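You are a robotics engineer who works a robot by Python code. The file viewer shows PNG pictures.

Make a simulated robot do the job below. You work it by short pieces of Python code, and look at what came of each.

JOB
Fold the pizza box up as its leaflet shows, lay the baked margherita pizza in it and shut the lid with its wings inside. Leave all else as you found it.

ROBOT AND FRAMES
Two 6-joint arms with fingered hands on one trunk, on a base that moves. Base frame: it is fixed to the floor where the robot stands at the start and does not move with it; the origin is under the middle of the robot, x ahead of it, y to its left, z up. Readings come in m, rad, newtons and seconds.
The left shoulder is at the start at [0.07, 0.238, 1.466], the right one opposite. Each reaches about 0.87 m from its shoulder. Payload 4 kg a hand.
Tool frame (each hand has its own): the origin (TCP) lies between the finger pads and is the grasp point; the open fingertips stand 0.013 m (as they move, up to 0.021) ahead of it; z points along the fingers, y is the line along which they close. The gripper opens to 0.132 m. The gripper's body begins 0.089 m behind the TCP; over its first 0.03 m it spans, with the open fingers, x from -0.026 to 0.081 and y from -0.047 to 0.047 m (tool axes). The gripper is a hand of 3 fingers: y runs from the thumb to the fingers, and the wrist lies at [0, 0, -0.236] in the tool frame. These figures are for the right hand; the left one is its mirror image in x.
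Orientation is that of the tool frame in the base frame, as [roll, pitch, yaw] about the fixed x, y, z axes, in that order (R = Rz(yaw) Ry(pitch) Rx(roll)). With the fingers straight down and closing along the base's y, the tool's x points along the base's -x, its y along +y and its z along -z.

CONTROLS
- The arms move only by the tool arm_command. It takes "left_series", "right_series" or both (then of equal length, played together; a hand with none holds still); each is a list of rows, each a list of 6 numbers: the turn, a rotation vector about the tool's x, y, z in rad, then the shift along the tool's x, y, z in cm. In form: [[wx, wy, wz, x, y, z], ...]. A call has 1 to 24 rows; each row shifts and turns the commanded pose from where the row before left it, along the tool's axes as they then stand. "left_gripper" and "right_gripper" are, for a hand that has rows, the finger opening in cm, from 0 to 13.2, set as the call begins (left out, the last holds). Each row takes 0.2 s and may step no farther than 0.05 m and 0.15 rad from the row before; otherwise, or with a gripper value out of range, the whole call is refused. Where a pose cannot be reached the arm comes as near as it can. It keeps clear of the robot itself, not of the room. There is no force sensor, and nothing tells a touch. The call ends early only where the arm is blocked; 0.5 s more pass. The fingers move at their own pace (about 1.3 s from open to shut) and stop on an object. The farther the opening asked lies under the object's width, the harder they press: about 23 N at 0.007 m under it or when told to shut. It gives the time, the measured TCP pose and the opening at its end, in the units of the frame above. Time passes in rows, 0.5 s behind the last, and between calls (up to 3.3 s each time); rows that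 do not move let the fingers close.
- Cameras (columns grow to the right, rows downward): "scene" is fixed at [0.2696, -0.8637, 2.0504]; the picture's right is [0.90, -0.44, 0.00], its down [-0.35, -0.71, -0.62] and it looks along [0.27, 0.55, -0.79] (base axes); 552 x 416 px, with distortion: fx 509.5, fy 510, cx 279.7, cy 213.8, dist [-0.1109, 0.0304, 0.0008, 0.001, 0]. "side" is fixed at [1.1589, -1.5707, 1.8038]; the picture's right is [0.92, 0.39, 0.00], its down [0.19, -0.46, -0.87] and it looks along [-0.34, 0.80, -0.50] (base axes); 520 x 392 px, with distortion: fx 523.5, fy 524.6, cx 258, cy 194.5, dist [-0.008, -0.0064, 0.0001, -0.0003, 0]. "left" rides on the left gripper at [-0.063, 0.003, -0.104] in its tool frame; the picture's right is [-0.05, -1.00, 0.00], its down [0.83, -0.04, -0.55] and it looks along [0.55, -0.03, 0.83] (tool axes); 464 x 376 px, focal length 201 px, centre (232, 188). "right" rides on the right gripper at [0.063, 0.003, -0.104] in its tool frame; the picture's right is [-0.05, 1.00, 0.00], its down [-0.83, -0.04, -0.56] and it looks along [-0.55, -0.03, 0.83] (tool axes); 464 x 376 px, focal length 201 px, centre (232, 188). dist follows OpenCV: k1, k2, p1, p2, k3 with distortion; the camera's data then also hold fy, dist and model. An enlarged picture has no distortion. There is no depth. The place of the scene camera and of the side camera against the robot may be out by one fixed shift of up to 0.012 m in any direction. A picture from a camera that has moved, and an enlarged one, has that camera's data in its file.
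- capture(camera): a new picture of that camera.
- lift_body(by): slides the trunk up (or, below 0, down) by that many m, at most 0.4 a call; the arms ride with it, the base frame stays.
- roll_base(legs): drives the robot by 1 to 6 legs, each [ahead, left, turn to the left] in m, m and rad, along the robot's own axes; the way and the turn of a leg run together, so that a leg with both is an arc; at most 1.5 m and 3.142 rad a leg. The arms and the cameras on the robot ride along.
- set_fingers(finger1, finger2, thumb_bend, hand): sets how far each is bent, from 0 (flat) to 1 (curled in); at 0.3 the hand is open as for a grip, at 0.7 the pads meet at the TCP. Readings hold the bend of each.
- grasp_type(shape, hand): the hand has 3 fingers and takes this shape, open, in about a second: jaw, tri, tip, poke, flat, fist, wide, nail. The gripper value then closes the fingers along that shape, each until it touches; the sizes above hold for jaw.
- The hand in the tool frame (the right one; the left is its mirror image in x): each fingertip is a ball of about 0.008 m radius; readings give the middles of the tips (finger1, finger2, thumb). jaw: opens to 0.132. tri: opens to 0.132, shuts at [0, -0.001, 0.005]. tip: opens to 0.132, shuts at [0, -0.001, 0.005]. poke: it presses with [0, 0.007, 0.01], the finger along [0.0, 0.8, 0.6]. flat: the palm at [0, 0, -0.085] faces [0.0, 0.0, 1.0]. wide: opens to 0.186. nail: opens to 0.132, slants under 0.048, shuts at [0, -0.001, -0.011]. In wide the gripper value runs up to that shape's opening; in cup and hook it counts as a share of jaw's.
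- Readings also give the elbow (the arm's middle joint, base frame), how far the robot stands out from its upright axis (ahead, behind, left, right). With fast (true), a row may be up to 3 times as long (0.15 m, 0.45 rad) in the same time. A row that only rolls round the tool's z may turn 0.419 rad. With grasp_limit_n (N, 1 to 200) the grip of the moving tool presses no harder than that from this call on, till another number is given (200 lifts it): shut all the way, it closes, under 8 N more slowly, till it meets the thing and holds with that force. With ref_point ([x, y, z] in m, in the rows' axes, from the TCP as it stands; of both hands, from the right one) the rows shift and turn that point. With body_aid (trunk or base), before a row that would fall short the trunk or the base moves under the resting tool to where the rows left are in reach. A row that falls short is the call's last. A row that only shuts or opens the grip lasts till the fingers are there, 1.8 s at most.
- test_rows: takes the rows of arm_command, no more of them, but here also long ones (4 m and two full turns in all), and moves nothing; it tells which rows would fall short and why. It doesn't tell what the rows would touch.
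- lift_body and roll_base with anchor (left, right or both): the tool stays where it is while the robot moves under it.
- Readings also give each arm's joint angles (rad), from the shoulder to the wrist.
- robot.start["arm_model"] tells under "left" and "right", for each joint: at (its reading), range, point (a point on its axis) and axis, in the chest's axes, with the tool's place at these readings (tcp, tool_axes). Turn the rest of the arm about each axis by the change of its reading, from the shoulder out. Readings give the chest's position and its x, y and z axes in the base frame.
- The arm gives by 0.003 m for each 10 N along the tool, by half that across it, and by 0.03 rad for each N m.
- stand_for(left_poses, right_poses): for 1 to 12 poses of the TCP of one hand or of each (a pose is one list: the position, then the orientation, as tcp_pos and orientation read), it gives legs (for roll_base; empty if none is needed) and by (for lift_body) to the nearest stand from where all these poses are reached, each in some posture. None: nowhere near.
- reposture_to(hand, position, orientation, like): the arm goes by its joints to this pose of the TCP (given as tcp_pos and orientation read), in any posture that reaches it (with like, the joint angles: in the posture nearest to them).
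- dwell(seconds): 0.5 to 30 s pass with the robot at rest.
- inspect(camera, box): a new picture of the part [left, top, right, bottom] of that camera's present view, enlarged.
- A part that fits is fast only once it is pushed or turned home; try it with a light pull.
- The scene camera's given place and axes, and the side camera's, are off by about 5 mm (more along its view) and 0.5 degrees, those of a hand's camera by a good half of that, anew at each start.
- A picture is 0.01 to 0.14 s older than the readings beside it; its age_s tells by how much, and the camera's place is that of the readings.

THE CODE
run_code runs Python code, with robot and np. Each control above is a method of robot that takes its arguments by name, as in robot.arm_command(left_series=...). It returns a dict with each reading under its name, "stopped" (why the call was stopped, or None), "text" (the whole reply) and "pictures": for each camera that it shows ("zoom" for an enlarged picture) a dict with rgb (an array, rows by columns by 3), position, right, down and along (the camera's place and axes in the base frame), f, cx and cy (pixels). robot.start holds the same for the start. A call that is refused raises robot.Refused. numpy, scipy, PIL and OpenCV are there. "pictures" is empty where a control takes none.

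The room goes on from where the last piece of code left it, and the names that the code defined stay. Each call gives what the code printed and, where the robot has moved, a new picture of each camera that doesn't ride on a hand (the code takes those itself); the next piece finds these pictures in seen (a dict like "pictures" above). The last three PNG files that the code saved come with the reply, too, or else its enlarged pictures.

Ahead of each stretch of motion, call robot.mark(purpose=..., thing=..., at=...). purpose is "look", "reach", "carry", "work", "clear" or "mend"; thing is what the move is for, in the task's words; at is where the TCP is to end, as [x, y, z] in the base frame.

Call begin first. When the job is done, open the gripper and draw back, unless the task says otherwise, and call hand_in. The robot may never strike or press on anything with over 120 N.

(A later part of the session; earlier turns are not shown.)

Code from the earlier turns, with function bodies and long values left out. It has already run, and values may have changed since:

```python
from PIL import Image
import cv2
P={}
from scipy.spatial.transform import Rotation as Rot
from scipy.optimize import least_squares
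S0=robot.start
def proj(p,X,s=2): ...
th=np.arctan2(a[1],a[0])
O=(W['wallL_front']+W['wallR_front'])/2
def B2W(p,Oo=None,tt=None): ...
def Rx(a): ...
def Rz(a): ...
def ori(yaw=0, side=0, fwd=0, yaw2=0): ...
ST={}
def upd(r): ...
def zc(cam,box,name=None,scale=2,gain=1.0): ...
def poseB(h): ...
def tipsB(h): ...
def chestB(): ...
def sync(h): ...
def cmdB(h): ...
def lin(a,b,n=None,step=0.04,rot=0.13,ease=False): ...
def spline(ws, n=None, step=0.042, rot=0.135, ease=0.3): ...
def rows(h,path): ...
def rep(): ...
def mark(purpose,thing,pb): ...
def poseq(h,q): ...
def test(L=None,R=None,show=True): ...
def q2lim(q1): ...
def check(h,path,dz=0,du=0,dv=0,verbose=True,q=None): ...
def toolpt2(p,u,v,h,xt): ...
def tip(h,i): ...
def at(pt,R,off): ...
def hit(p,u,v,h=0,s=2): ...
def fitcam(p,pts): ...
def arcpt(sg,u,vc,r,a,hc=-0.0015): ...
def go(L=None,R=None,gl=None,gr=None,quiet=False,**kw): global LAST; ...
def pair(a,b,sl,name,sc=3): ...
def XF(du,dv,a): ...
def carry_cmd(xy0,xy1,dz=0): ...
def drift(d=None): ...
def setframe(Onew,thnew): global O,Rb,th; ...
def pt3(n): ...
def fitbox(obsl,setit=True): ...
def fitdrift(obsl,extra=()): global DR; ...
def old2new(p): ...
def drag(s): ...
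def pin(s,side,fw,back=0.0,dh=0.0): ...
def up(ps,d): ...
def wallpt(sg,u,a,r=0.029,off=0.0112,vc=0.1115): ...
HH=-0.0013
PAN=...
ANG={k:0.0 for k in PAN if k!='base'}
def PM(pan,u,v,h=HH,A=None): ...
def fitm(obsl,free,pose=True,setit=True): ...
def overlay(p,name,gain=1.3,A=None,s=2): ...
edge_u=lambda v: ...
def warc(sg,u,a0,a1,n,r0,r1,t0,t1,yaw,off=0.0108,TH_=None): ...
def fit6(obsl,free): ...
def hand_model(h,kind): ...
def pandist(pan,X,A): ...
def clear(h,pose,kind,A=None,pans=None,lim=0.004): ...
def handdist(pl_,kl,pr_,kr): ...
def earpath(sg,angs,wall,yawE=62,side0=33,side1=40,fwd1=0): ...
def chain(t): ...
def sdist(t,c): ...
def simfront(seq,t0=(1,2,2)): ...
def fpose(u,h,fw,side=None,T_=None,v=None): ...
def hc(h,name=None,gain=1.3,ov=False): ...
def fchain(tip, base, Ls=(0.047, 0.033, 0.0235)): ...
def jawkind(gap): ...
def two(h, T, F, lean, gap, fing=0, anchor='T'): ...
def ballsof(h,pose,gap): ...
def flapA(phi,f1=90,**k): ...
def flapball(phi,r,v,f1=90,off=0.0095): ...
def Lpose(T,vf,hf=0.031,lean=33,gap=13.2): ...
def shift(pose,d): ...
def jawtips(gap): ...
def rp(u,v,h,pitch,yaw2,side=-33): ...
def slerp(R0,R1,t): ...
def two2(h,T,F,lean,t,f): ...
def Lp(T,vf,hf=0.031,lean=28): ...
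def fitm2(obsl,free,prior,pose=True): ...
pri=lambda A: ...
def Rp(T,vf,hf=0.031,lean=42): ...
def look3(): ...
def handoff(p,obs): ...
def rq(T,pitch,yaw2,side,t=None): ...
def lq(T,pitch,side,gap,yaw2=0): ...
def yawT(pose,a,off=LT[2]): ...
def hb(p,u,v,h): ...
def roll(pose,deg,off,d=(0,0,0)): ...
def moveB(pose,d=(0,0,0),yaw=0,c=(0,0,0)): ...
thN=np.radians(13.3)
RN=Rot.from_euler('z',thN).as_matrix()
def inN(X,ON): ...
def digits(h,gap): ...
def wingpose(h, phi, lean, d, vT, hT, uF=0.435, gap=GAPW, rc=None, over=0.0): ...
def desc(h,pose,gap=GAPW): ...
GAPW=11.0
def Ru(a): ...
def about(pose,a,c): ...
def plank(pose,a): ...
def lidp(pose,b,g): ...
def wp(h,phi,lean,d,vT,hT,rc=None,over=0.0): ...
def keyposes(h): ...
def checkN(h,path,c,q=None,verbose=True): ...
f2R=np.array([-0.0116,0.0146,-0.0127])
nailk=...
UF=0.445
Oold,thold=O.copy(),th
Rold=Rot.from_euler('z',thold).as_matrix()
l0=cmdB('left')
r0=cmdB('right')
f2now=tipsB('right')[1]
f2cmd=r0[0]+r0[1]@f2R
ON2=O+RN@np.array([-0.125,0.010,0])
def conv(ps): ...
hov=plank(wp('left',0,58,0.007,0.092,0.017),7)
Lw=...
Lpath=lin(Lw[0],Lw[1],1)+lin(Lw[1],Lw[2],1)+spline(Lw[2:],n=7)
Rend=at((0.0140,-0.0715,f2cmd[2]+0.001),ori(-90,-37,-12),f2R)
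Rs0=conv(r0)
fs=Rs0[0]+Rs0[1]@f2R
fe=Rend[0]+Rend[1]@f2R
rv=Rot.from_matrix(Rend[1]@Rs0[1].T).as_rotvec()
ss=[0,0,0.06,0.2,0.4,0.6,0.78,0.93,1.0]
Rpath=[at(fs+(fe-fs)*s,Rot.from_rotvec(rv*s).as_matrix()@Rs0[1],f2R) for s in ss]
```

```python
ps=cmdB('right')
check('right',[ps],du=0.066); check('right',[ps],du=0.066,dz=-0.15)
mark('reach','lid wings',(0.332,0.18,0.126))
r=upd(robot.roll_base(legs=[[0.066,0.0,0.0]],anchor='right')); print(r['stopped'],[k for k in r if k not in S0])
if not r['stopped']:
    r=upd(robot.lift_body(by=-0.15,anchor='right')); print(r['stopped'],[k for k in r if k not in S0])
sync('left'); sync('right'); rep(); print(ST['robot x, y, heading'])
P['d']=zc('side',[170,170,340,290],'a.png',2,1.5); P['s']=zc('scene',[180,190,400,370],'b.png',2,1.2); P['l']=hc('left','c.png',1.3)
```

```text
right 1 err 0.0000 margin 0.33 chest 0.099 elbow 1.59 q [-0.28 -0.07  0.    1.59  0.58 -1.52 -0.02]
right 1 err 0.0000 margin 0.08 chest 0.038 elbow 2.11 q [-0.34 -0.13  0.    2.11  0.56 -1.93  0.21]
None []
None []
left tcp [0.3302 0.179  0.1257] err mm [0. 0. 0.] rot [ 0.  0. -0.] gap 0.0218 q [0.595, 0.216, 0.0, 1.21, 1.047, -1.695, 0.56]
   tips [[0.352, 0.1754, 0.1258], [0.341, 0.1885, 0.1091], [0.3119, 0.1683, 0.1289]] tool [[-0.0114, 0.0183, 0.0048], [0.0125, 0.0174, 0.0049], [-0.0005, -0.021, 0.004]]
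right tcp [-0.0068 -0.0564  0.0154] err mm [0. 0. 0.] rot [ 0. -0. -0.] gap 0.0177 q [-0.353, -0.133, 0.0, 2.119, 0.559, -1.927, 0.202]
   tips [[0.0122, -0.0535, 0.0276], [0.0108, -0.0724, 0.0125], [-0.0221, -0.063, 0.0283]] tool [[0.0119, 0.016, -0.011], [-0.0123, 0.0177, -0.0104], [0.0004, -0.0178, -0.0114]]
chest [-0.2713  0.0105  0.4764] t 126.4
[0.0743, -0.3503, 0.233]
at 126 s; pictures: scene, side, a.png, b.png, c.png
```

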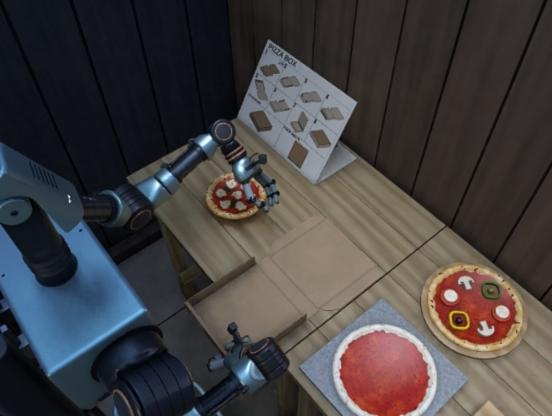

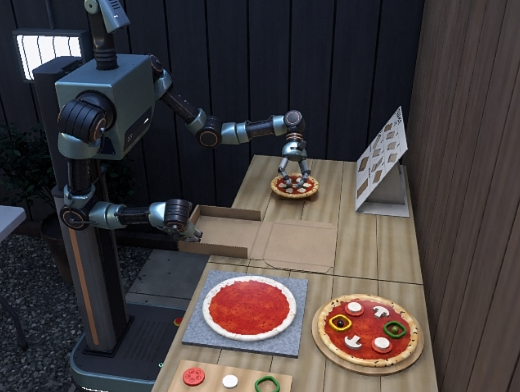

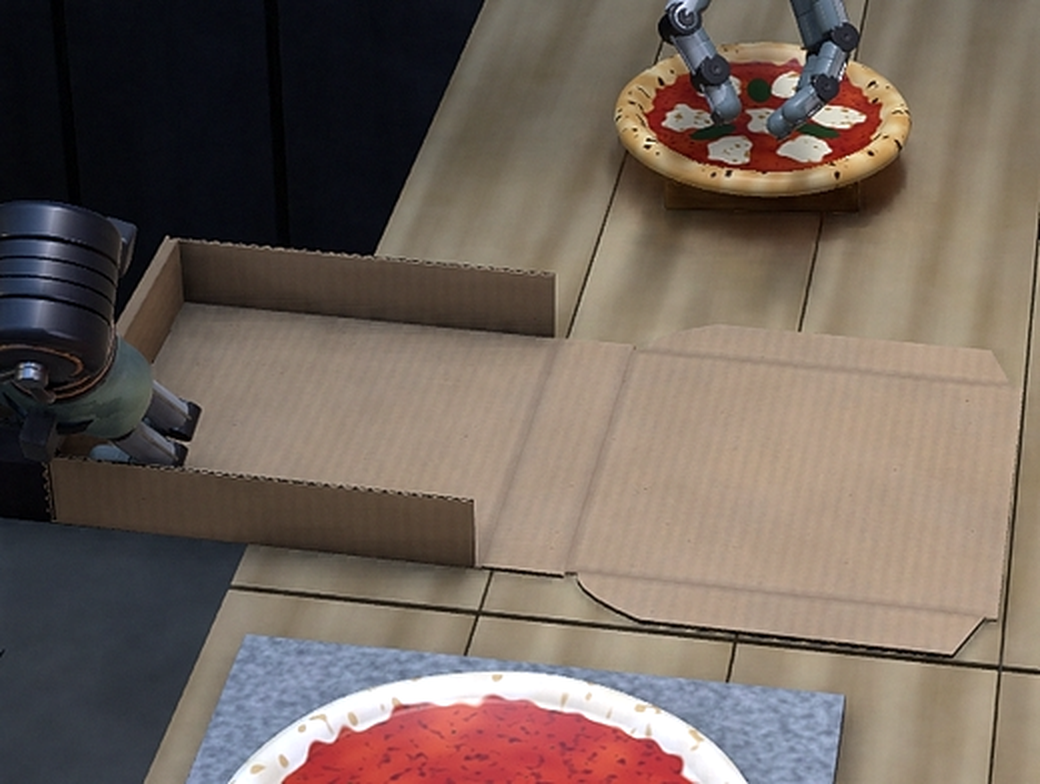

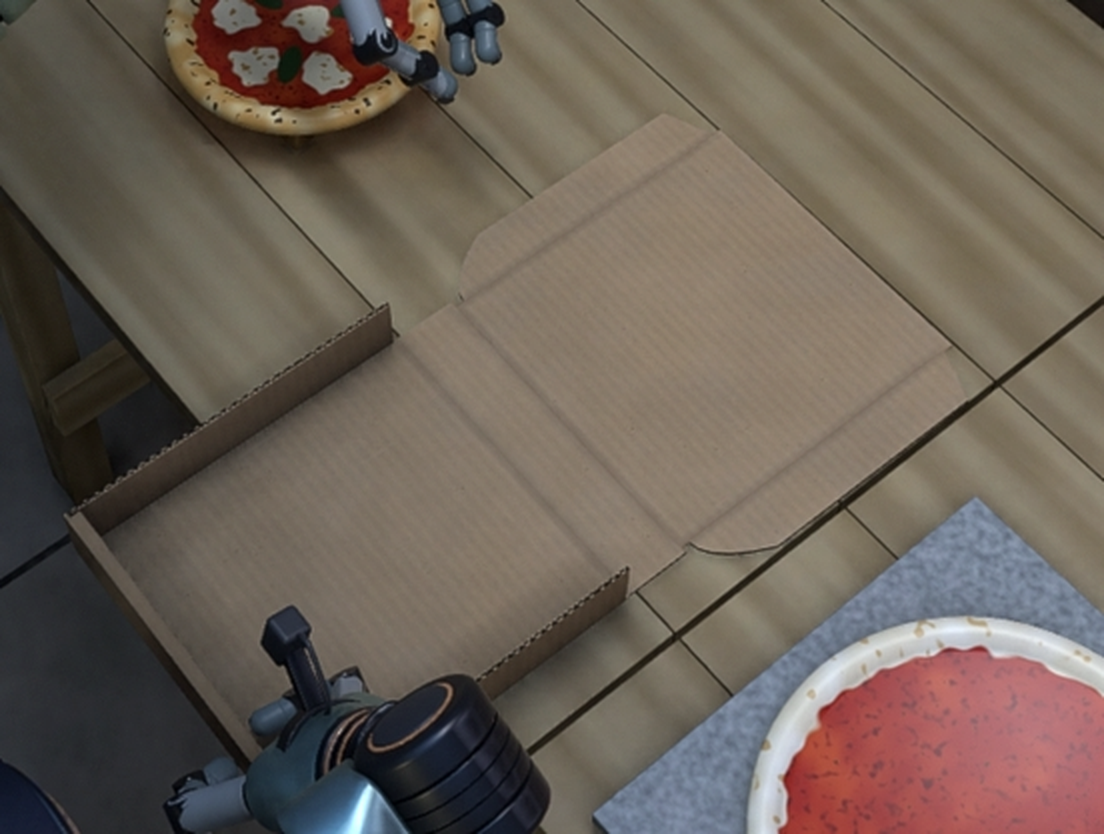

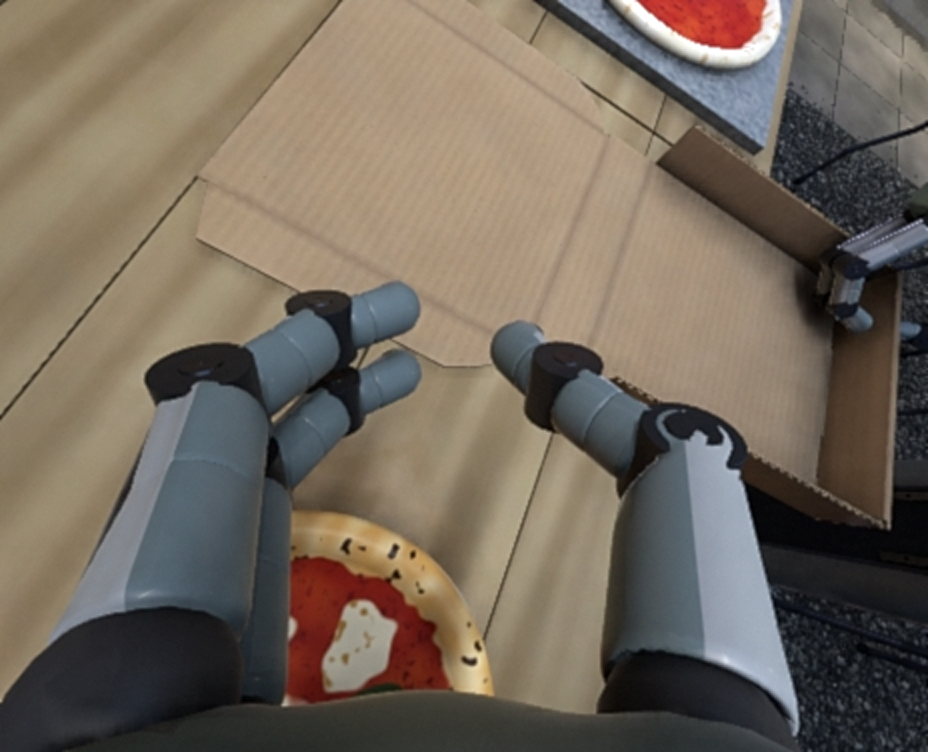

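```python
d,s,l=P['d'],P['s'],P['l']
obs=[(d,('wR',0.2267,-0.1542),473,499),(d,('wR',0.2267,-0.1115),475,566),(d,('wL',0.2267,0.1542),554,274),(d,('bk',0.274,-0.1115),563,574),(d,('gR',0.4767,-0.1417),955,653),(d,('gL',0.4767,0.1417),992,351),(d,('lid',0.4965,-0.1075),997,619),(d,('f1',-0.002,-0.1123),50,521),
(s,('gL',0.4767,0.1417),666,113),(s,('gR',0.4767,-0.1417),968,398),(s,('lid',0.4965,0.1075),719,131),(s,('lid',0.4965,-0.1075),951,347),(s,('wL',0.2267,0.1542),387,305),(s,('wR',0.2267,-0.1542),627,567),(s,('bk',0.274,-0.1115),686,552)]
fitm2(obs,['wR','wL'],lambda A:np.array([(A['wR']-89)/3,(A['wL']-89)/3]))
print(O,np.degrees(th),'edge',edge_u(0))
ol=[(('gL',0.4767,0.1417),197,238),(('lid',0.4965,0.1075),199,176),(('wR',0.2267,-0.1542),696,127),(('wL',0.2267,0.1542),612,379),(('gL',0.318,0.1417),443,366),(('f1',-0.0467,0.1123),889,528)]
handoff(l,ol)
overlay(l,'a.png',1.3); P['r']=hc('right','b.png',1.3,ov=True)
z=zc('left',[380,120,464,270],'c.png',2,1.8); rep()
```

```text
box moved [-0.0038  0.0014  0.    ] -0.65 {'wR': 89.0, 'wL': 88.5} res [ 0.6  0.5  0.2 -0.1 -0.2  0.5  1.7  1.8 -1.5  2.8 -0.8  1.4  0.9 -0.3  3.5 -0.7 -3.1  1.  -1.   2.2  0.1 -0.  -1.1 -1.2  0.3 -0.7 -0.2 -0.1 -1.1  1.3]
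[ 0.3395 -0.2979  0.8023] 12.653156567928576 edge 0.10386315176123777
offset [ 1.6  0.4 -0.9] [-0.1 -1.8  0.  -1.1 -2.1  1.5  3.3 -0.6  0.2  0.1 -1.9  2.7]
left tcp [0.332  0.1813 0.1257] err mm [0. 0. 0.] rot [0. 0. 0.] gap 0.0218 q [0.595, 0.216, 0.0, 1.21, 1.047, -1.695, 0.56]
   tips [[0.3539, 0.1779, 0.1258], [0.3427, 0.1909, 0.1091], [0.3139, 0.1705, 0.1289]] tool [[-0.0114, 0.0183, 0.0048], [0.0125, 0.0174, 0.0049], [-0.0005, -0.021, 0.004]]
right tcp [-0.0023 -0.0579  0.0154] err mm [0. 0. 0.] rot [0. 0. 0.] gap 0.0177 q [-0.353, -0.133, 0.0, 2.119, 0.559, -1.927, 0.202]
   tips [[0.0167, -0.0547, 0.0276], [0.0154, -0.0737, 0.0125], [-0.0176, -0.0647, 0.0283]] tool [[0.0119, 0.016, -0.011], [-0.0123, 0.0177, -0.0104], [0.0004, -0.0178, -0.0114]]
chest [-0.2675  0.0061  0.4764] t 126.4
at 126 s; pictures: a.png, b.png, c.png
```

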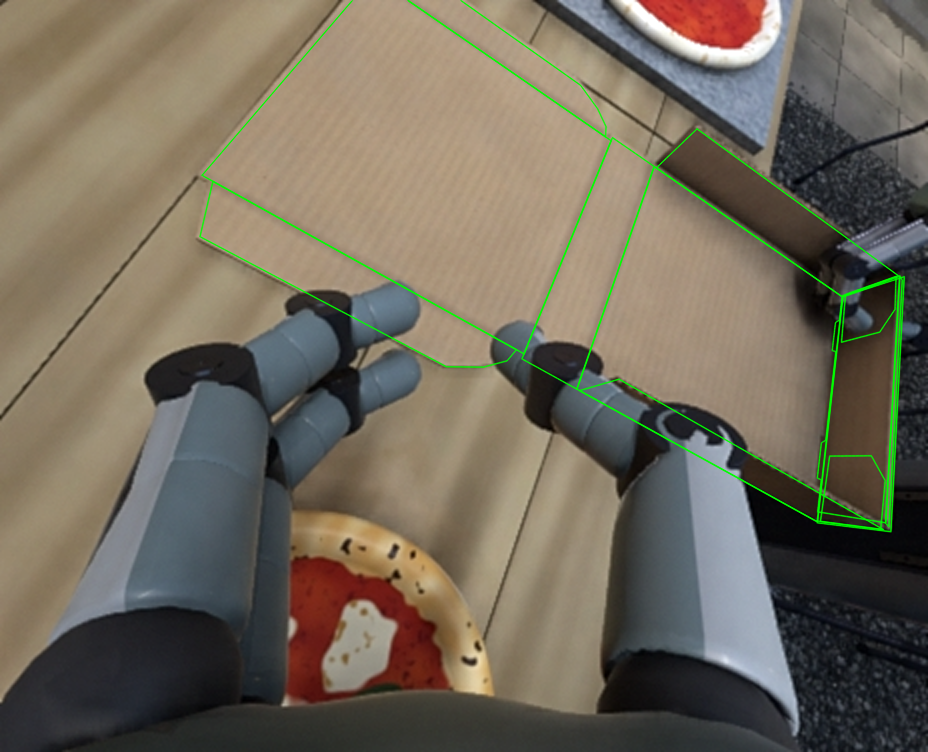

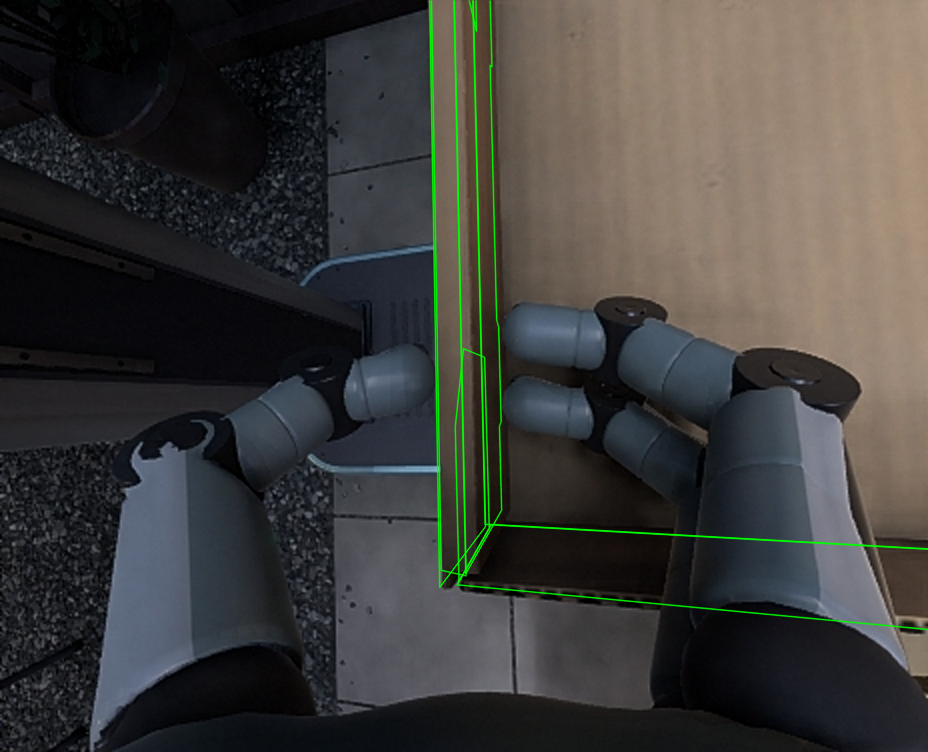

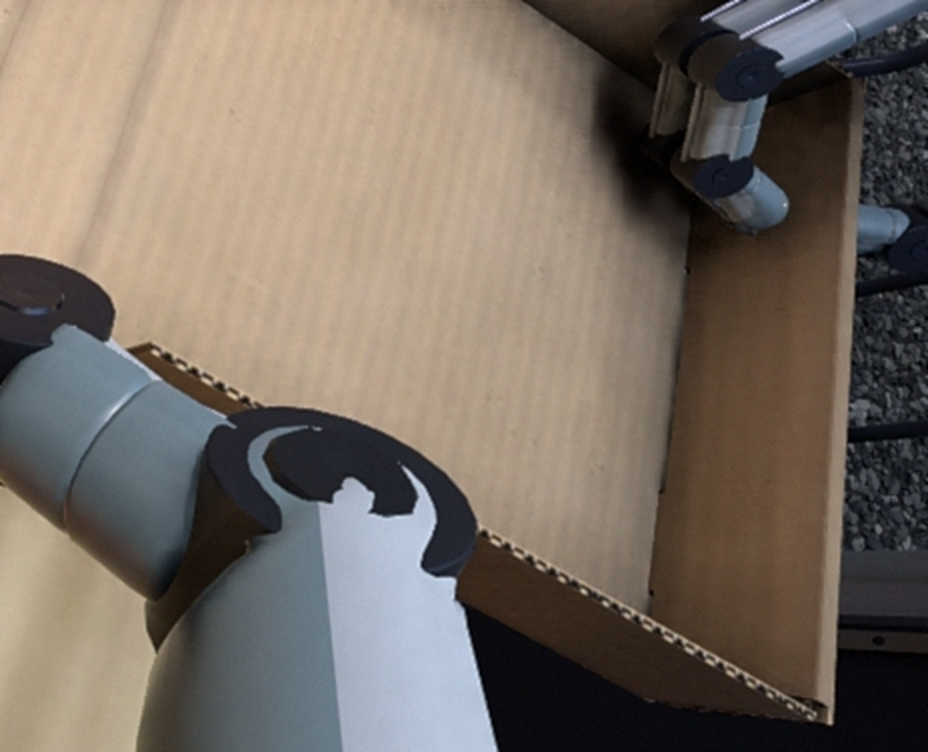

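```python
UE=0.104
f2R=np.array(ST['right_fingertips'][1]); r0=cmdB('right'); fb=r0[0]+r0[1]@f2R
rt=at((fb[0],fb[1],0.008),r0[1],f2R)
Rpath=[rt]+[plank(rt,a) for a in(2,4.5,7,8.8)]
INS=lambda h,a: plank(wp(h,0,62,0.007,0.092,0.017),a)
pre=shift(INS('left',8.0),(0,0.030,0.008))
Lpath=spline([cmdB('left'),pre],n=5)
print(desc('left',INS('left',8.0),GAPW)); print(desc('left',pre,GAPW))
check('left',Lpath+[INS('left',8.0)]); check('right',Rpath); t=test(Lpath,Rpath)
if 'every row is in reach' in t:
    mark('work','pizza box lid',Rpath[-1][0])
    r=go(L=Lpath,R=Rpath,gl=GAPW)
    P['d']=zc('side',[170,170,340,290],'a.png',2,1.5); P['s']=zc('scene',[180,190,400,370],'b.png',2,1.2); P['l']=hc('left','c.png',1.3)
```

```text
f1 [0.443 0.139 0.034] f2 [0.435 0.147 0.013] th [0.326 0.092 0.048] y [ 0.892  0.409 -0.192] z [ 0.297 -0.851 -0.432] wrist [0.311 0.323 0.14 ]
f1 [0.443 0.169 0.042] f2 [0.435 0.177 0.021] th [0.326 0.122 0.056] y [ 0.892  0.409 -0.192] z [ 0.297 -0.851 -0.432] wrist [0.311 0.353 0.148]
left 6 err 0.0000 margin 0.38 chest 0.369 elbow 0.64 q [ 0.68  0.11  0.    0.64  1.26 -1.27  0.08]
right 5 err 0.0000 margin 0.09 chest 0.042 elbow 2.10 q [-0.45 -0.13  0.    2.13  0.54 -1.74  0.06]
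every row is in reach
left tcp [0.3798 0.1518 0.0466] err mm [-1.5 -0.4  0.4] rot [-0.    -0.001  0.002] gap 0.1104 q [0.653, 0.162, 0.0, 0.712, 1.288, -1.318, 0.108]
   tips [[0.4417, 0.168, 0.0424], [0.4343, 0.1768, 0.0218], [0.3234, 0.1215, 0.0575]] tool [[-0.012, 0.0626, 0.0066], [0.0115, 0.0636, 0.0058], [-0.0003, -0.0648, 0.0042]]
right tcp [-0.0022 -0.0577 -0.0067] err mm [ 0.9  0.2 -1.2] rot [0.003 0.003 0.003] gap 0.0172 q [-0.45, -0.141, 0.0, 2.136, 0.527, -1.752, 0.051]
   tips [[0.0147, -0.0545, 0.0082], [0.0141, -0.0731, -0.0068], [-0.0193, -0.0646, 0.0038]] tool [[0.0119, 0.016, -0.011], [-0.012, 0.016, -0.0103], [0.0004, -0.0178, -0.0114]]
chest [-0.2679  0.0064  0.4749] t 128.7
at 129 s; pictures: scene, side, a.png, b.png, c.png
```

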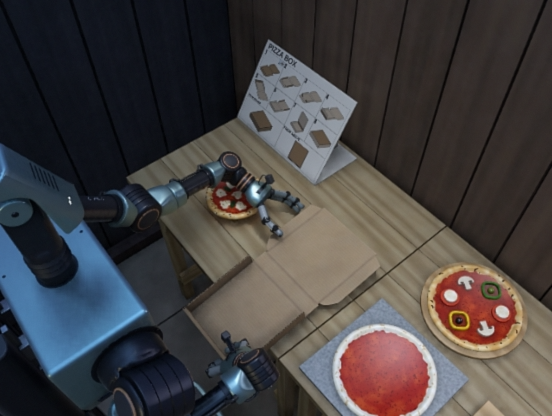

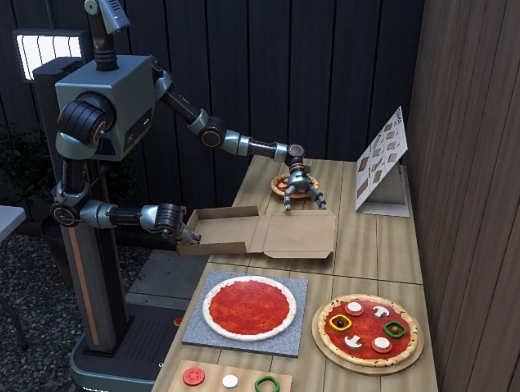

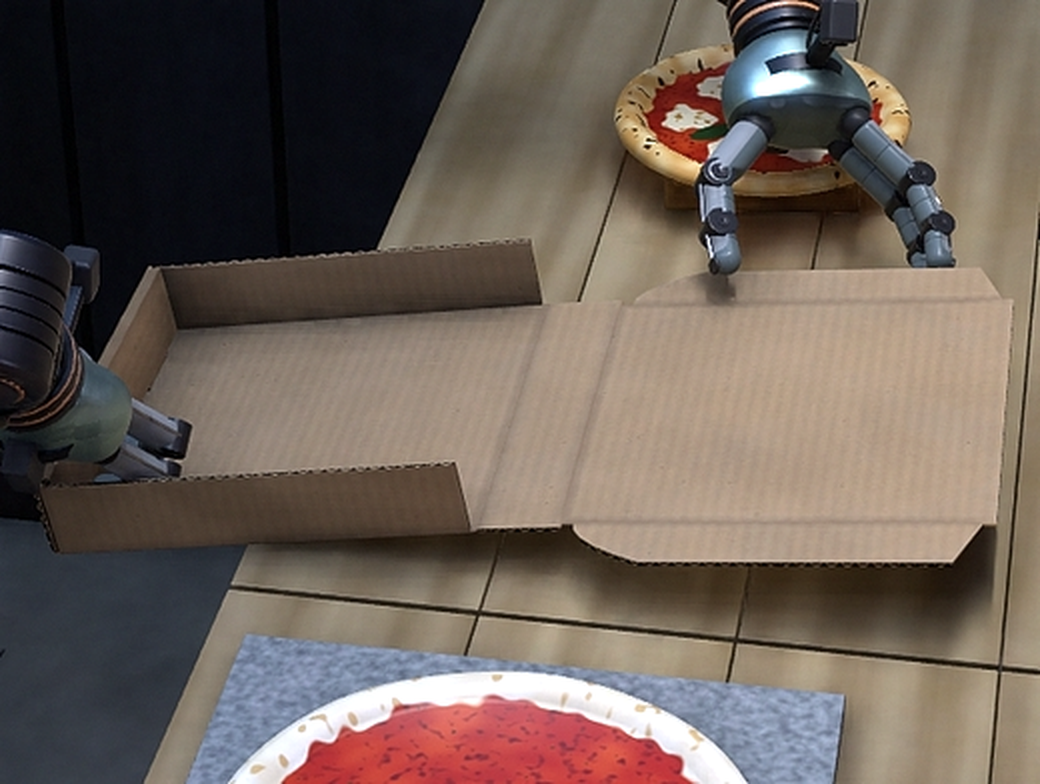

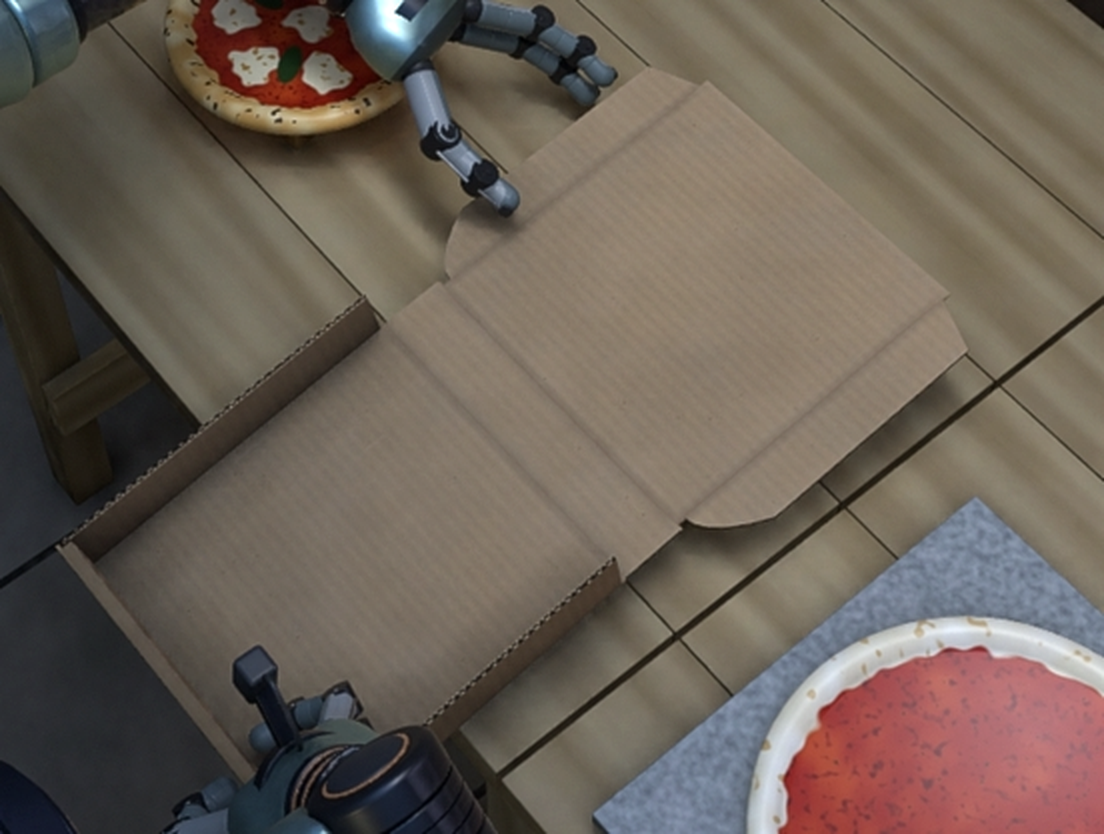

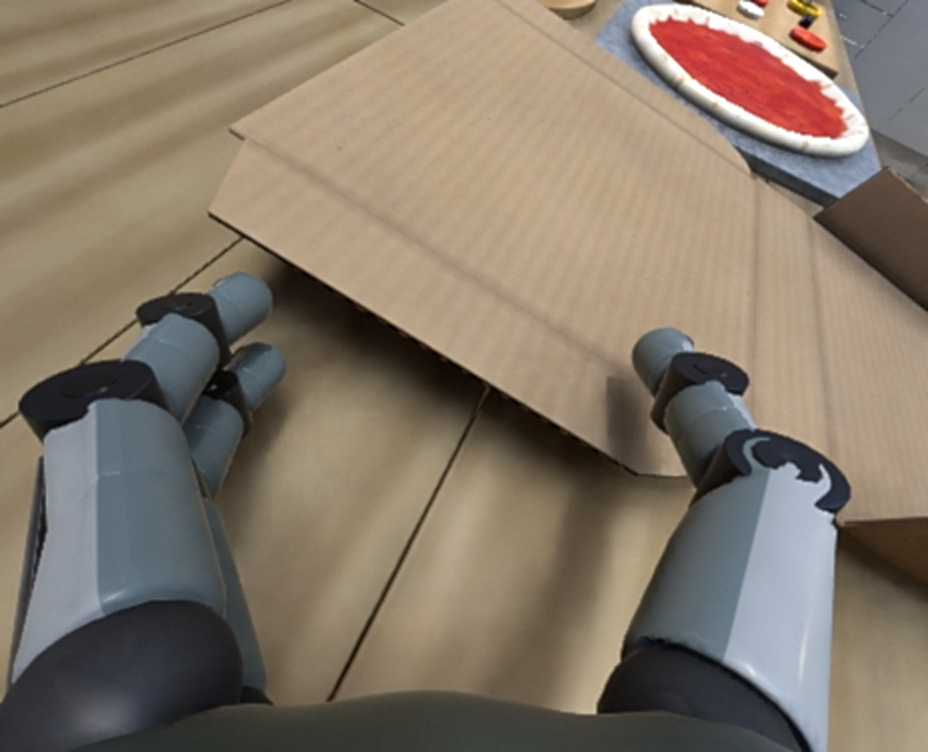

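```python
TP=np.zeros(6)   # tray pose: du,dv,dh, yaw, pitch(+u up), roll (deg) about the table's edge
def tray(x,X):
    c=np.array([UE,0,-0.0026]); R=Rz(x[3])@Ru(x[4])@Rx(x[5]); return c+x[:3]+(np.asarray(X)-c)@R.T
def trayP(x,ps): return (tray(x,ps[0]),Rz(x[3])@Ru(x[4])@Rx(x[5])@ps[1])
def fit6(obs,free,sig=(0.01,0.01,0.0005,3,20,0.3),asig=10,offs=()):
    global TP
    def un(x):
        A=dict(ANG); A.update(zip(free,x[6:6+len(free)])); of={id(p):x[6+len(free)+3*i:][:3] for i,p in enumerate(offs)}; return A,of
    def f(x):
        A,of=un(x); r=[proj(p,B2W(tray(x[:6],PM(*m,A=A))+of.get(id(p),0)))-[u,v] for p,m,u,v in obs]
        return np.r_[np.concatenate(r),(x[:6]-[TP[0],TP[1],0,TP[3],TP[4],0])/np.array(sig),(x[6:6+len(free)]-[ANG[k] for k in free])/asig,x[6+len(free):]/0.003]
    s=least_squares(f,np.r_[TP,[ANG[k] for k in free],np.zeros(3*len(offs))],x_scale=[0.001]*3+[0.3]*3+[1]*len(free)+[0.001]*3*len(offs))
    A,of=un(s.x); TP=s.x[:6]; ANG.update(A)
    print('tray',np.round(TP[:3]*1000,1),np.round(TP[3:],2),{k:round(float(A[k]),1) for k in free},'offs',[np.round(of[id(p)]*1000,1) for p in offs]); print('res',np.round(s.fun[:2*len(obs)],1))
    return [of[id(p)] for p in offs]
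def ovl(p,name,gain=1.3,off=0,s=2,pans=None):
    im=cv2.resize(np.clip(p['rgb'].astype(float)*gain,0,255).astype(np.uint8),None,fx=s,fy=s,interpolation=cv2.INTER_CUBIC)
    for k in (pans or ['base','wR','wL','f1','bk','lid','gR','gL']):
        X=[tray(TP,PM(k,u,v,HH))+off for u,v in PAN[k][3]]; X=np.array(X+[X[0]])
        for a,b in zip(X[:-1],X[1:]):
            seg=B2W(a+np.linspace(0,1,12)[:,None]*(b-a)); ok=(seg-p['position'])@p['along']>0.02
            if ok.sum()>1: cv2.polylines(im,[np.clip(proj(p,seg[ok],s)*16,-1e6,1e6).astype(np.int32)],False,(0,255,0),1,cv2.LINE_AA,4)
    Image.fromarray(im).save(name)
d,s,l=P['d'],P['s'],P['l']
obs=[(d,('wR',0.2267,-0.1542),455,462),(d,('wR',0.2267,-0.1115),472,529),(d,('wL',0.2267,0.1542),530,239),(d,('bk',0.274,-0.1115),561,526),(d,('gR',0.4767,-0.1417),952,564),(d,('gL',0.4767,0.1417),980,268),(d,('lid',0.4965,-0.1075),996,525),(d,('lid',0.4965,0.1075),1013,300),(d,('f1',-0.002,-0.1123),52,552),
(s,('gL',0.4767,0.1417),650,67),(s,('gR',0.4767,-0.1417),967,351),(s,('lid',0.4965,0.1075),707,82),(s,('lid',0.4965,-0.1075),948,295),(s,('wL',0.2267,0.1542),364,296),(s,('wR',0.2267,-0.1542),614,558),(s,('bk',0.274,-0.1115),682,529),(s,('bk',0.274,0.1115),442,282),
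(l,('gL',0.4767,0.1417),209,212),(l,('lid',0.4965,0.1075),229,130),(l,('gL',0.318,0.1417),638,475),(l,('wR',0.2267,-0.1542),886,167)]
TP[4]=9
offL,=fit6(obs,['bk','lid'],offs=[l])
print('edge at finger',tray(TP,PM('gL',UF,0.1417,0)),'thumb spot',tray(TP,PM('lid',0.328,0.092,0)))
ovl(l,'a.png',1.3,offL)
```

```text
tray [-2.8 -2.1  1.1] [ 1.4   9.83 -0.05] {'bk': -0.4, 'lid': -3.4} offs [array([ 2.1,  3.6, -1.9])]
res [ 0.2  0.2 -1.2  0.8 -1.7  0.6 -1.1 -0.1  2.   0.3 -0.1  1.2  1.3 -0.8 -0.1  0.3  3.7 -0.5 -1.9  0.8  0.7  0.4 -0.7 -0.1  1.1 -0.3  1.2  1.2  0.4 -0.1 -0.2
  0.6 -4.1 -0.4 -1.6 -0.5  1.7 -0.2 -0.9 -1.3  2.1  3.6]
edge at finger [0.4349 0.1478 0.0474] thumb spot [0.3198 0.0953 0.0353]
at 129 s; pictures: a.png
```

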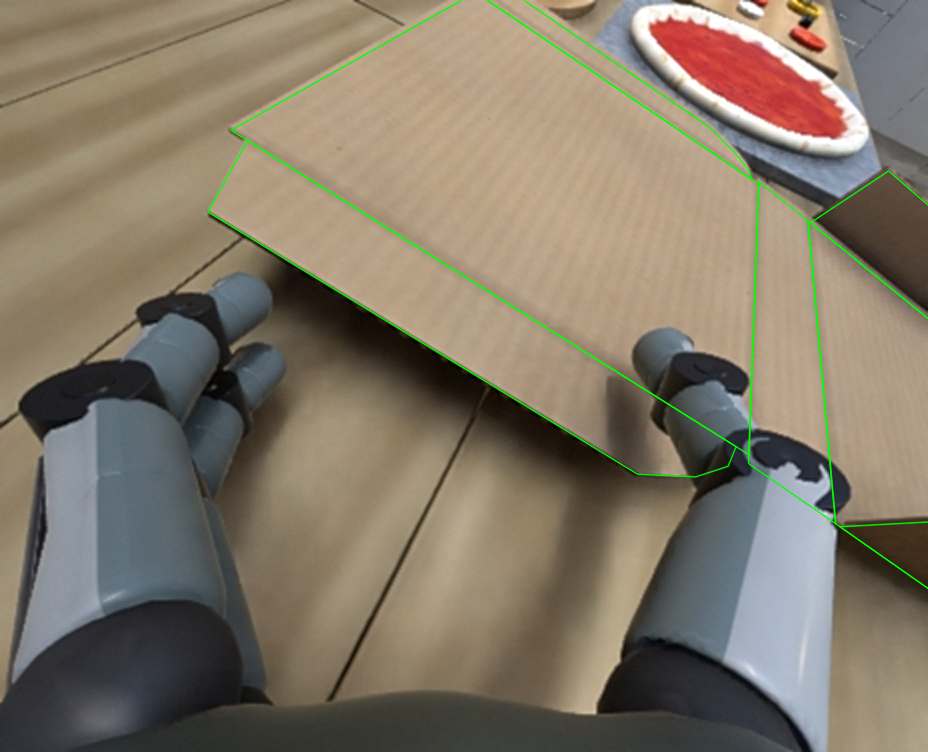

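```python
def balls_on(p,h,name):
    im=np.array(Image.open(name))
    for b in tipsB(h):
        X=B2W(b); c=proj(p,X); rr=0.008*p['f']*2/((X-p['position'])@p['along']); cv2.circle(im,tuple(int(round(v)) for v in c),int(round(rr)),(255,255,0),1,cv2.LINE_AA)
    Image.fromarray(im).save(name)
def onlid(ps,off=0): return shift(trayP(TP,lidp(ps,ANG['bk'],ANG['lid'])),off)
errL=poseB('left')[0]-cmdB('left')[0]
Lin=shift(onlid(wp('left',0,62,0.0075,0.092,0.017),offL),-errL)
print(desc('left',Lin,GAPW))
Lpath=lin(cmdB('left'),shift(Lin,(0,0.014,0.0005)),1)+lin(shift(Lin,(0,0.014,0.0005)),Lin,2)
Rpath=[plank(rt,9.7)]
check('left',Lpath)
mark('reach','left lid wing',Lin[0])
r=go(L=Lpath,R=Rpath)
P['d']=zc('side',[170,170,340,290],'a.png',2,1.5); P['s']=zc('scene',[180,190,400,370],'b.png',2,1.2); P['l']=hc('left','c.png',1.3); balls_on(P['l'],'left','c.png')
```

```text
f1 [0.44  0.149 0.032] f2 [0.431 0.157 0.011] th [0.324 0.099 0.05 ] y [ 0.876  0.427 -0.226] z [ 0.298 -0.845 -0.443] wrist [0.308 0.33  0.142]
left 3 err 0.0000 margin 0.52 chest 0.377 elbow 0.66 q [ 0.66  0.12  0.    0.69  1.25 -1.28  0.15]
left tcp [0.3779 0.1301 0.0395] err mm [-0.8 -0.4  1.7] rot [ 0.002 -0.007 -0.003] gap 0.1104 q [0.632, 0.126, 0.0, 0.737, 1.25, -1.286, 0.161]
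   tips [[0.4394, 0.1473, 0.0333], [0.4312, 0.156, 0.013], [0.3224, 0.0989, 0.0521]] tool [[-0.012, 0.0626, 0.0066], [0.0115, 0.0636, 0.0058], [-0.0003, -0.0648, 0.0042]]
right tcp [-0.0027 -0.0578 -0.008 ] err mm [ 0.4  0.1 -0.8] rot [-0.003 -0.     0.004] gap 0.0183 q [-0.461, -0.147, 0.0, 2.142, 0.517, -1.733, 0.031]
   tips [[0.014, -0.0545, 0.0072], [0.0146, -0.0735, -0.0072], [-0.0199, -0.0646, 0.0022]] tool [[0.0119, 0.016, -0.011], [-0.0119, 0.0169, -0.0109], [0.0004, -0.0178, -0.0114]]
chest [-0.268   0.0062  0.4749] t 129.8
at 130 s; pictures: scene, side, a.png, b.png, c.png
```

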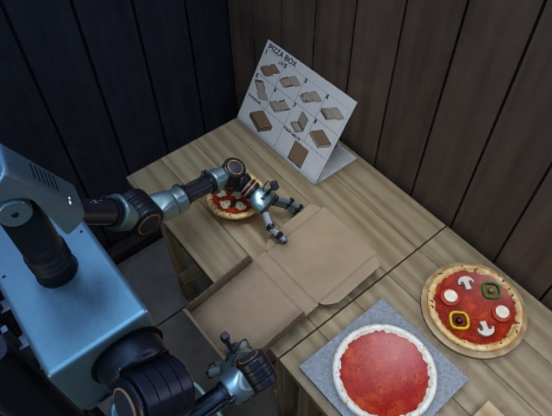

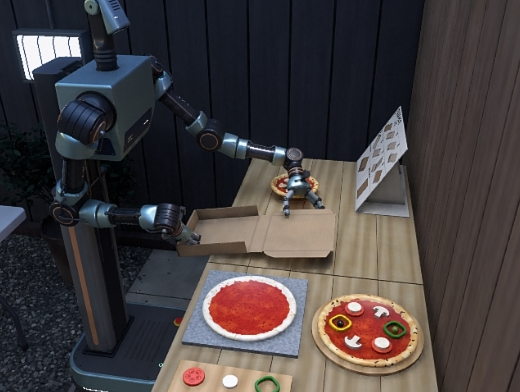

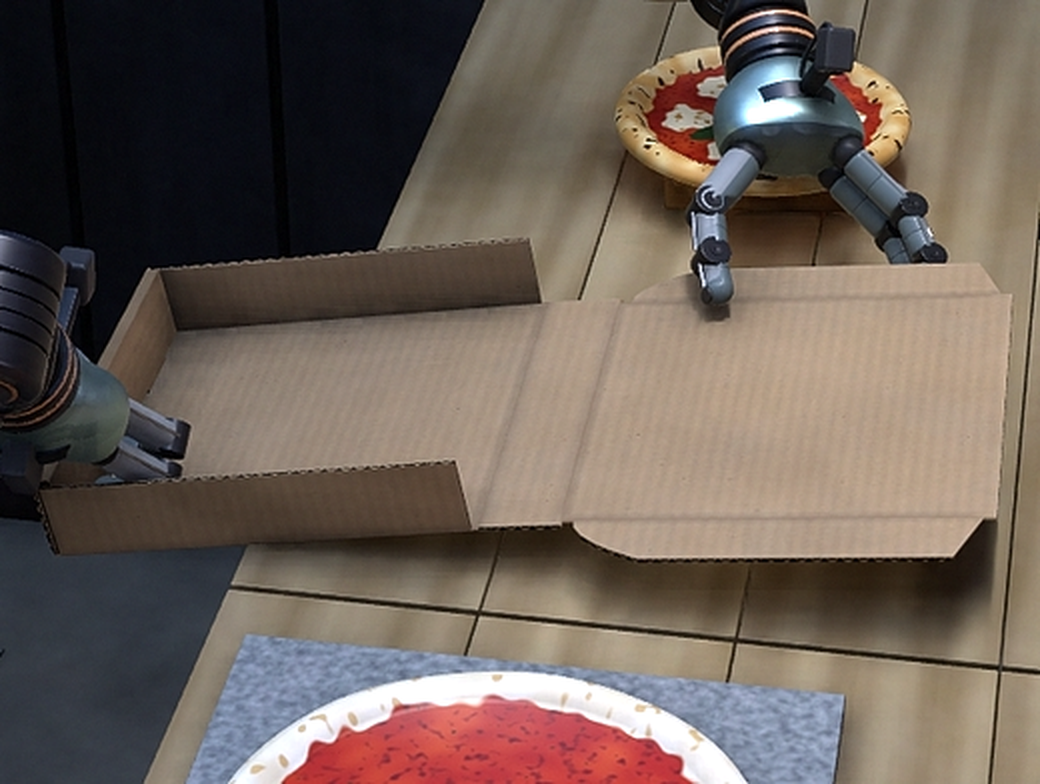

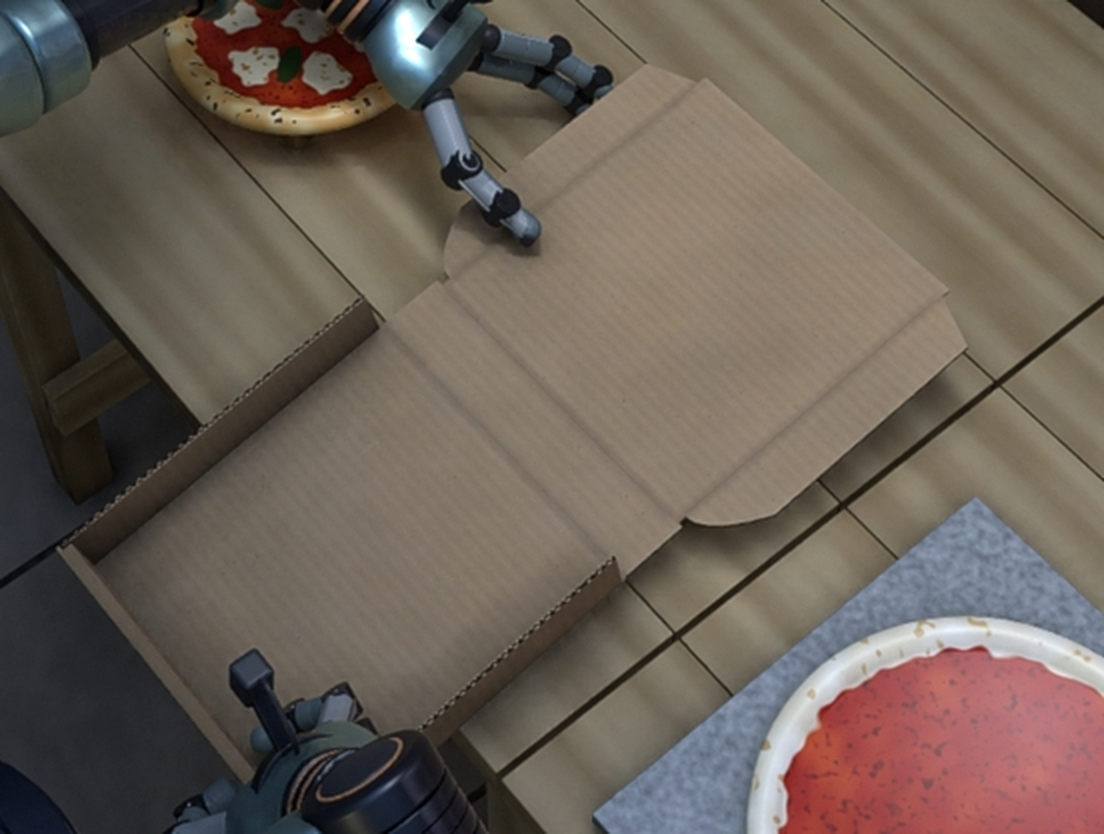

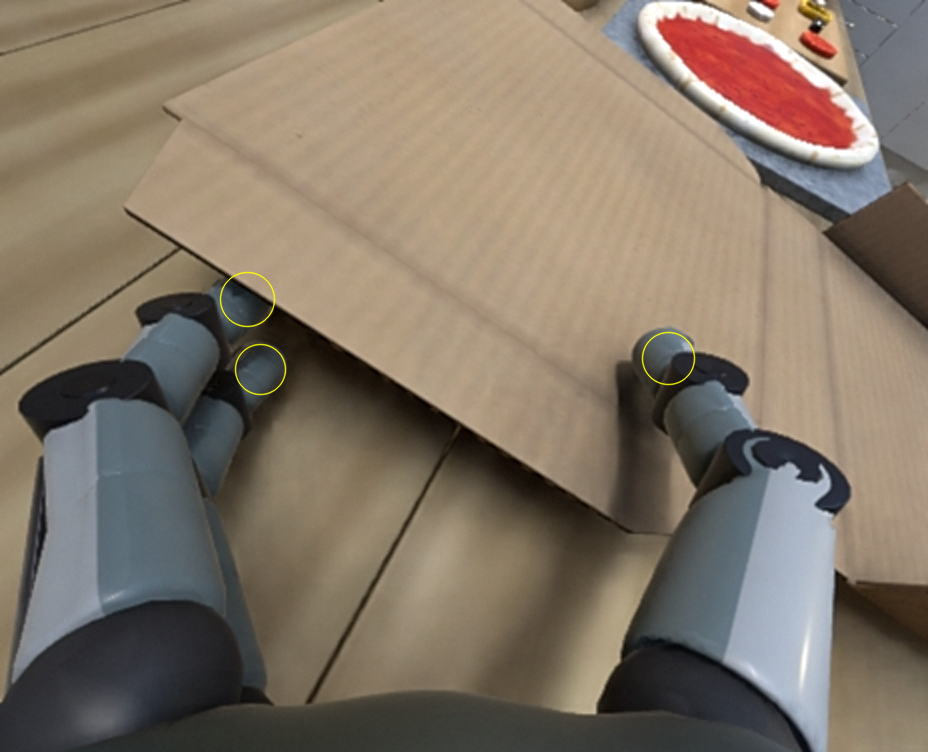

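```python
d,s,l=P['d'],P['s'],P['l']
obs=[(d,('wR',0.2267,-0.1542),455,461),(d,('wR',0.2267,-0.1115),471,528),(d,('wL',0.2267,0.1542),528,238),(d,('bk',0.274,-0.1115),561,524),(d,('gR',0.4767,-0.1417),953,559),(d,('gL',0.4767,0.1417),979,264),(d,('lid',0.4965,-0.1075),995,520),(d,('lid',0.4965,0.1075),1012,295),(d,('f1',-0.002,-0.1123),52,554),
(s,('gL',0.4767,0.1417),648,64),(s,('gR',0.4767,-0.1417),967,347),(s,('lid',0.4965,0.1075),706,79),(s,('lid',0.4965,-0.1075),948,292),(s,('wL',0.2267,0.1542),362,296),(s,('wR',0.2267,-0.1542),614,557),(s,('bk',0.274,-0.1115),682,527),(s,('bk',0.274,0.1115),441,280),
(l,('gL',0.4767,0.1417),125,208),(l,('lid',0.4965,0.1075),163,106),(l,('gL',0.318,0.1417),631,533),(l,('wR',0.2267,-0.1542),907,182)]
offL,=fit6(obs,['bk','lid'],offs=[l])
def tolid(X,off=0):
    o=tray(TP,PM('lid',0,0,0)); E=np.array([tray(TP,PM('lid',*e))-o for e in np.eye(3)]); return (np.asarray(X)-off-o)@E.T
print('tips in lid frame (hand cam)\n',tolid(tipsB('left'),offL),'\n fixed cams\n',tolid(tipsB('left')))
zc('left',[60,100,180,197],'a.png',2,1.6); zc('scene',[280,180,330,225],'b.png',2,1.5)
```

```text
tray [-2.8 -2.3  1. ] [ 1.54 10.3  -0.13] {'bk': -0.9, 'lid': -3.0} offs [array([ 1.9,  2.4, -0.5])]
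res [-0.4 -0.6 -0.1  0.  -1.1  0.3 -0.9 -0.1  1.3 -0.1 -0.1  0.9  2.4 -1.4  0.   0.6  4.2 -0.7 -1.2  1.4  0.5  1.2 -1.   0.3  0.7 -0.6  1.9  1.2 -0.1  0.2 -0.3
  1.4 -4.   1.1 -1.7 -1.6  1.5  1.   0.1 -0.9  0.8  3.1]
tips in lid frame (hand cam)
 [[ 0.4464  0.1381 -0.0159]
 [ 0.4363  0.1471 -0.0352]
 [ 0.331   0.0928  0.0159]] 
 fixed cams
 [[ 0.4483  0.1405 -0.0166]
 [ 0.4381  0.1494 -0.0359]
 [ 0.3329  0.0952  0.0151]]
at 130 s; pictures: a.png, b.png
```

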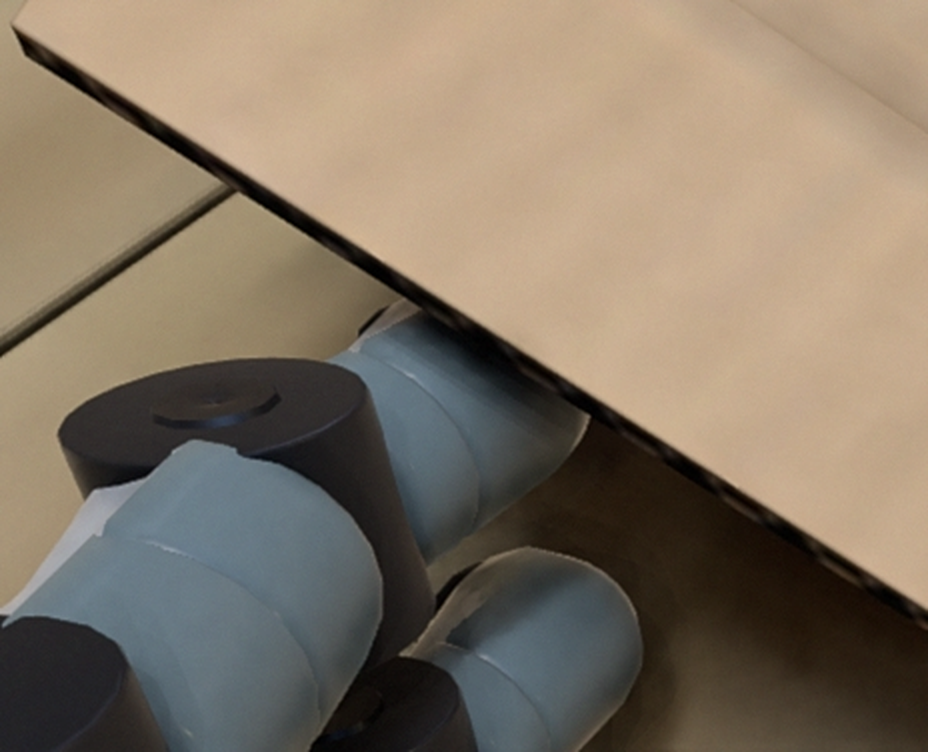

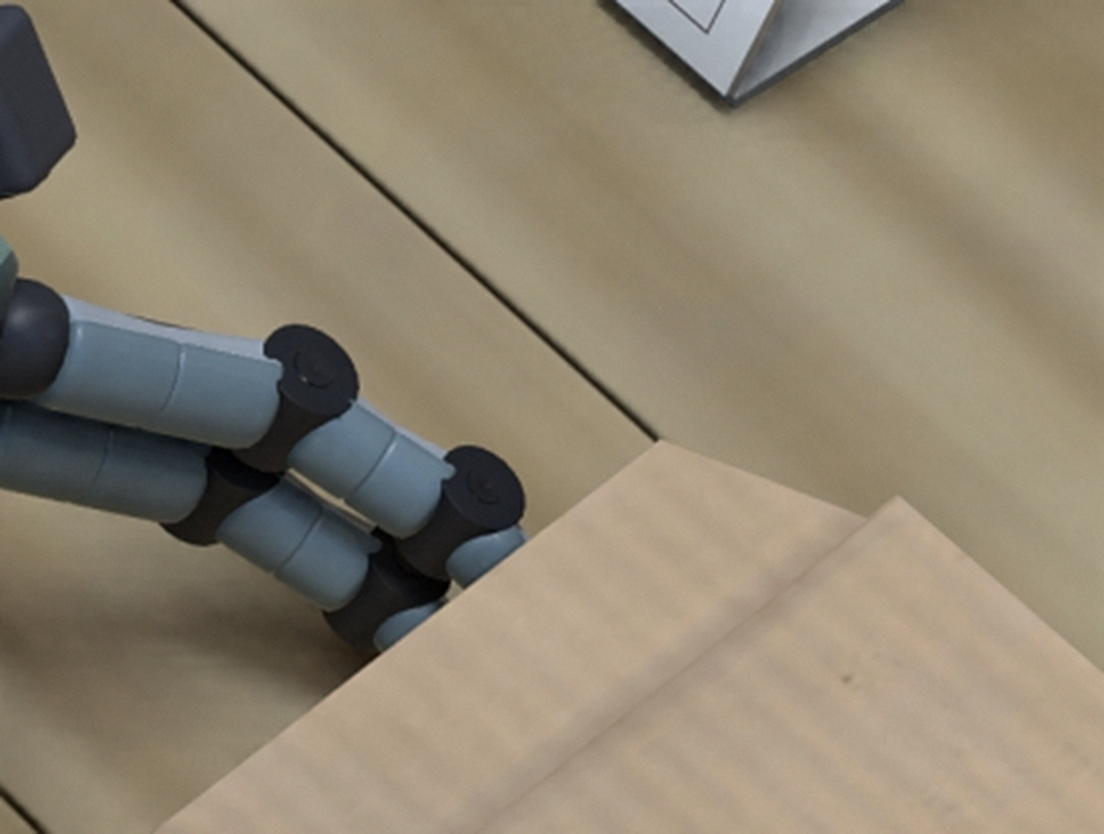

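```python
l0=cmdB('left')
Lpath=[shift(l0,(0,-0.0015,0.001))]
nrm=Ru(8)@np.array([0,0,1.]); eu=Ru(8)@np.array([1.,0,0])
b=plank(rt,6.5)
up=shift(b,0.002*eu+0.055*nrm)
preR=shift(onlid(wp('right',0,62,0.0075,0.092,0.017)),(0,-0.030,0.004))
way=(np.array([0.075,-0.095,0.105]),Rot.from_rotvec(0.22*Rot.from_matrix(preR[1]@up[1].T).as_rotvec()).as_matrix()@up[1])
Rpath=[plank(rt,9.6),plank(rt,8.6),plank(rt,7.2),shift(b,0.002*eu+0.005*nrm),shift(b,0.002*eu+0.028*nrm),up]+spline([up,(up[0]+[0.02,-0.008,0.03],up[1]),way],n=3)
check('right',Rpath); t=test(Lpath,Rpath)
if 'every row is in reach' in t:
    mark('reach','right lid wing',Rpath[-1][0])
    r=go(L=Lpath,R=Rpath)
    P['d']=zc('side',[170,170,340,290],'a.png',2,1.5); P['s']=zc('scene',[180,190,400,370],'b.png',2,1.2); P['l']=hc('left','c.png',1.3); balls_on(P['l'],'left','c.png')
```

```text
right 9 err 0.0032 margin 0.00 chest 0.001 elbow 2.13 q [-0.15  0.23  0.    2.2   1.03 -1.81  0.58]
right hand would fall short: row 6 (row 6: the arm would meet the robot's body; short by 0.027 m and 0.0 rad; another posture of the arm reaches the last pose; with body_aid the robot looks for a place from which the rows are in reach)
at 130 s; pictures: scene, side
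```

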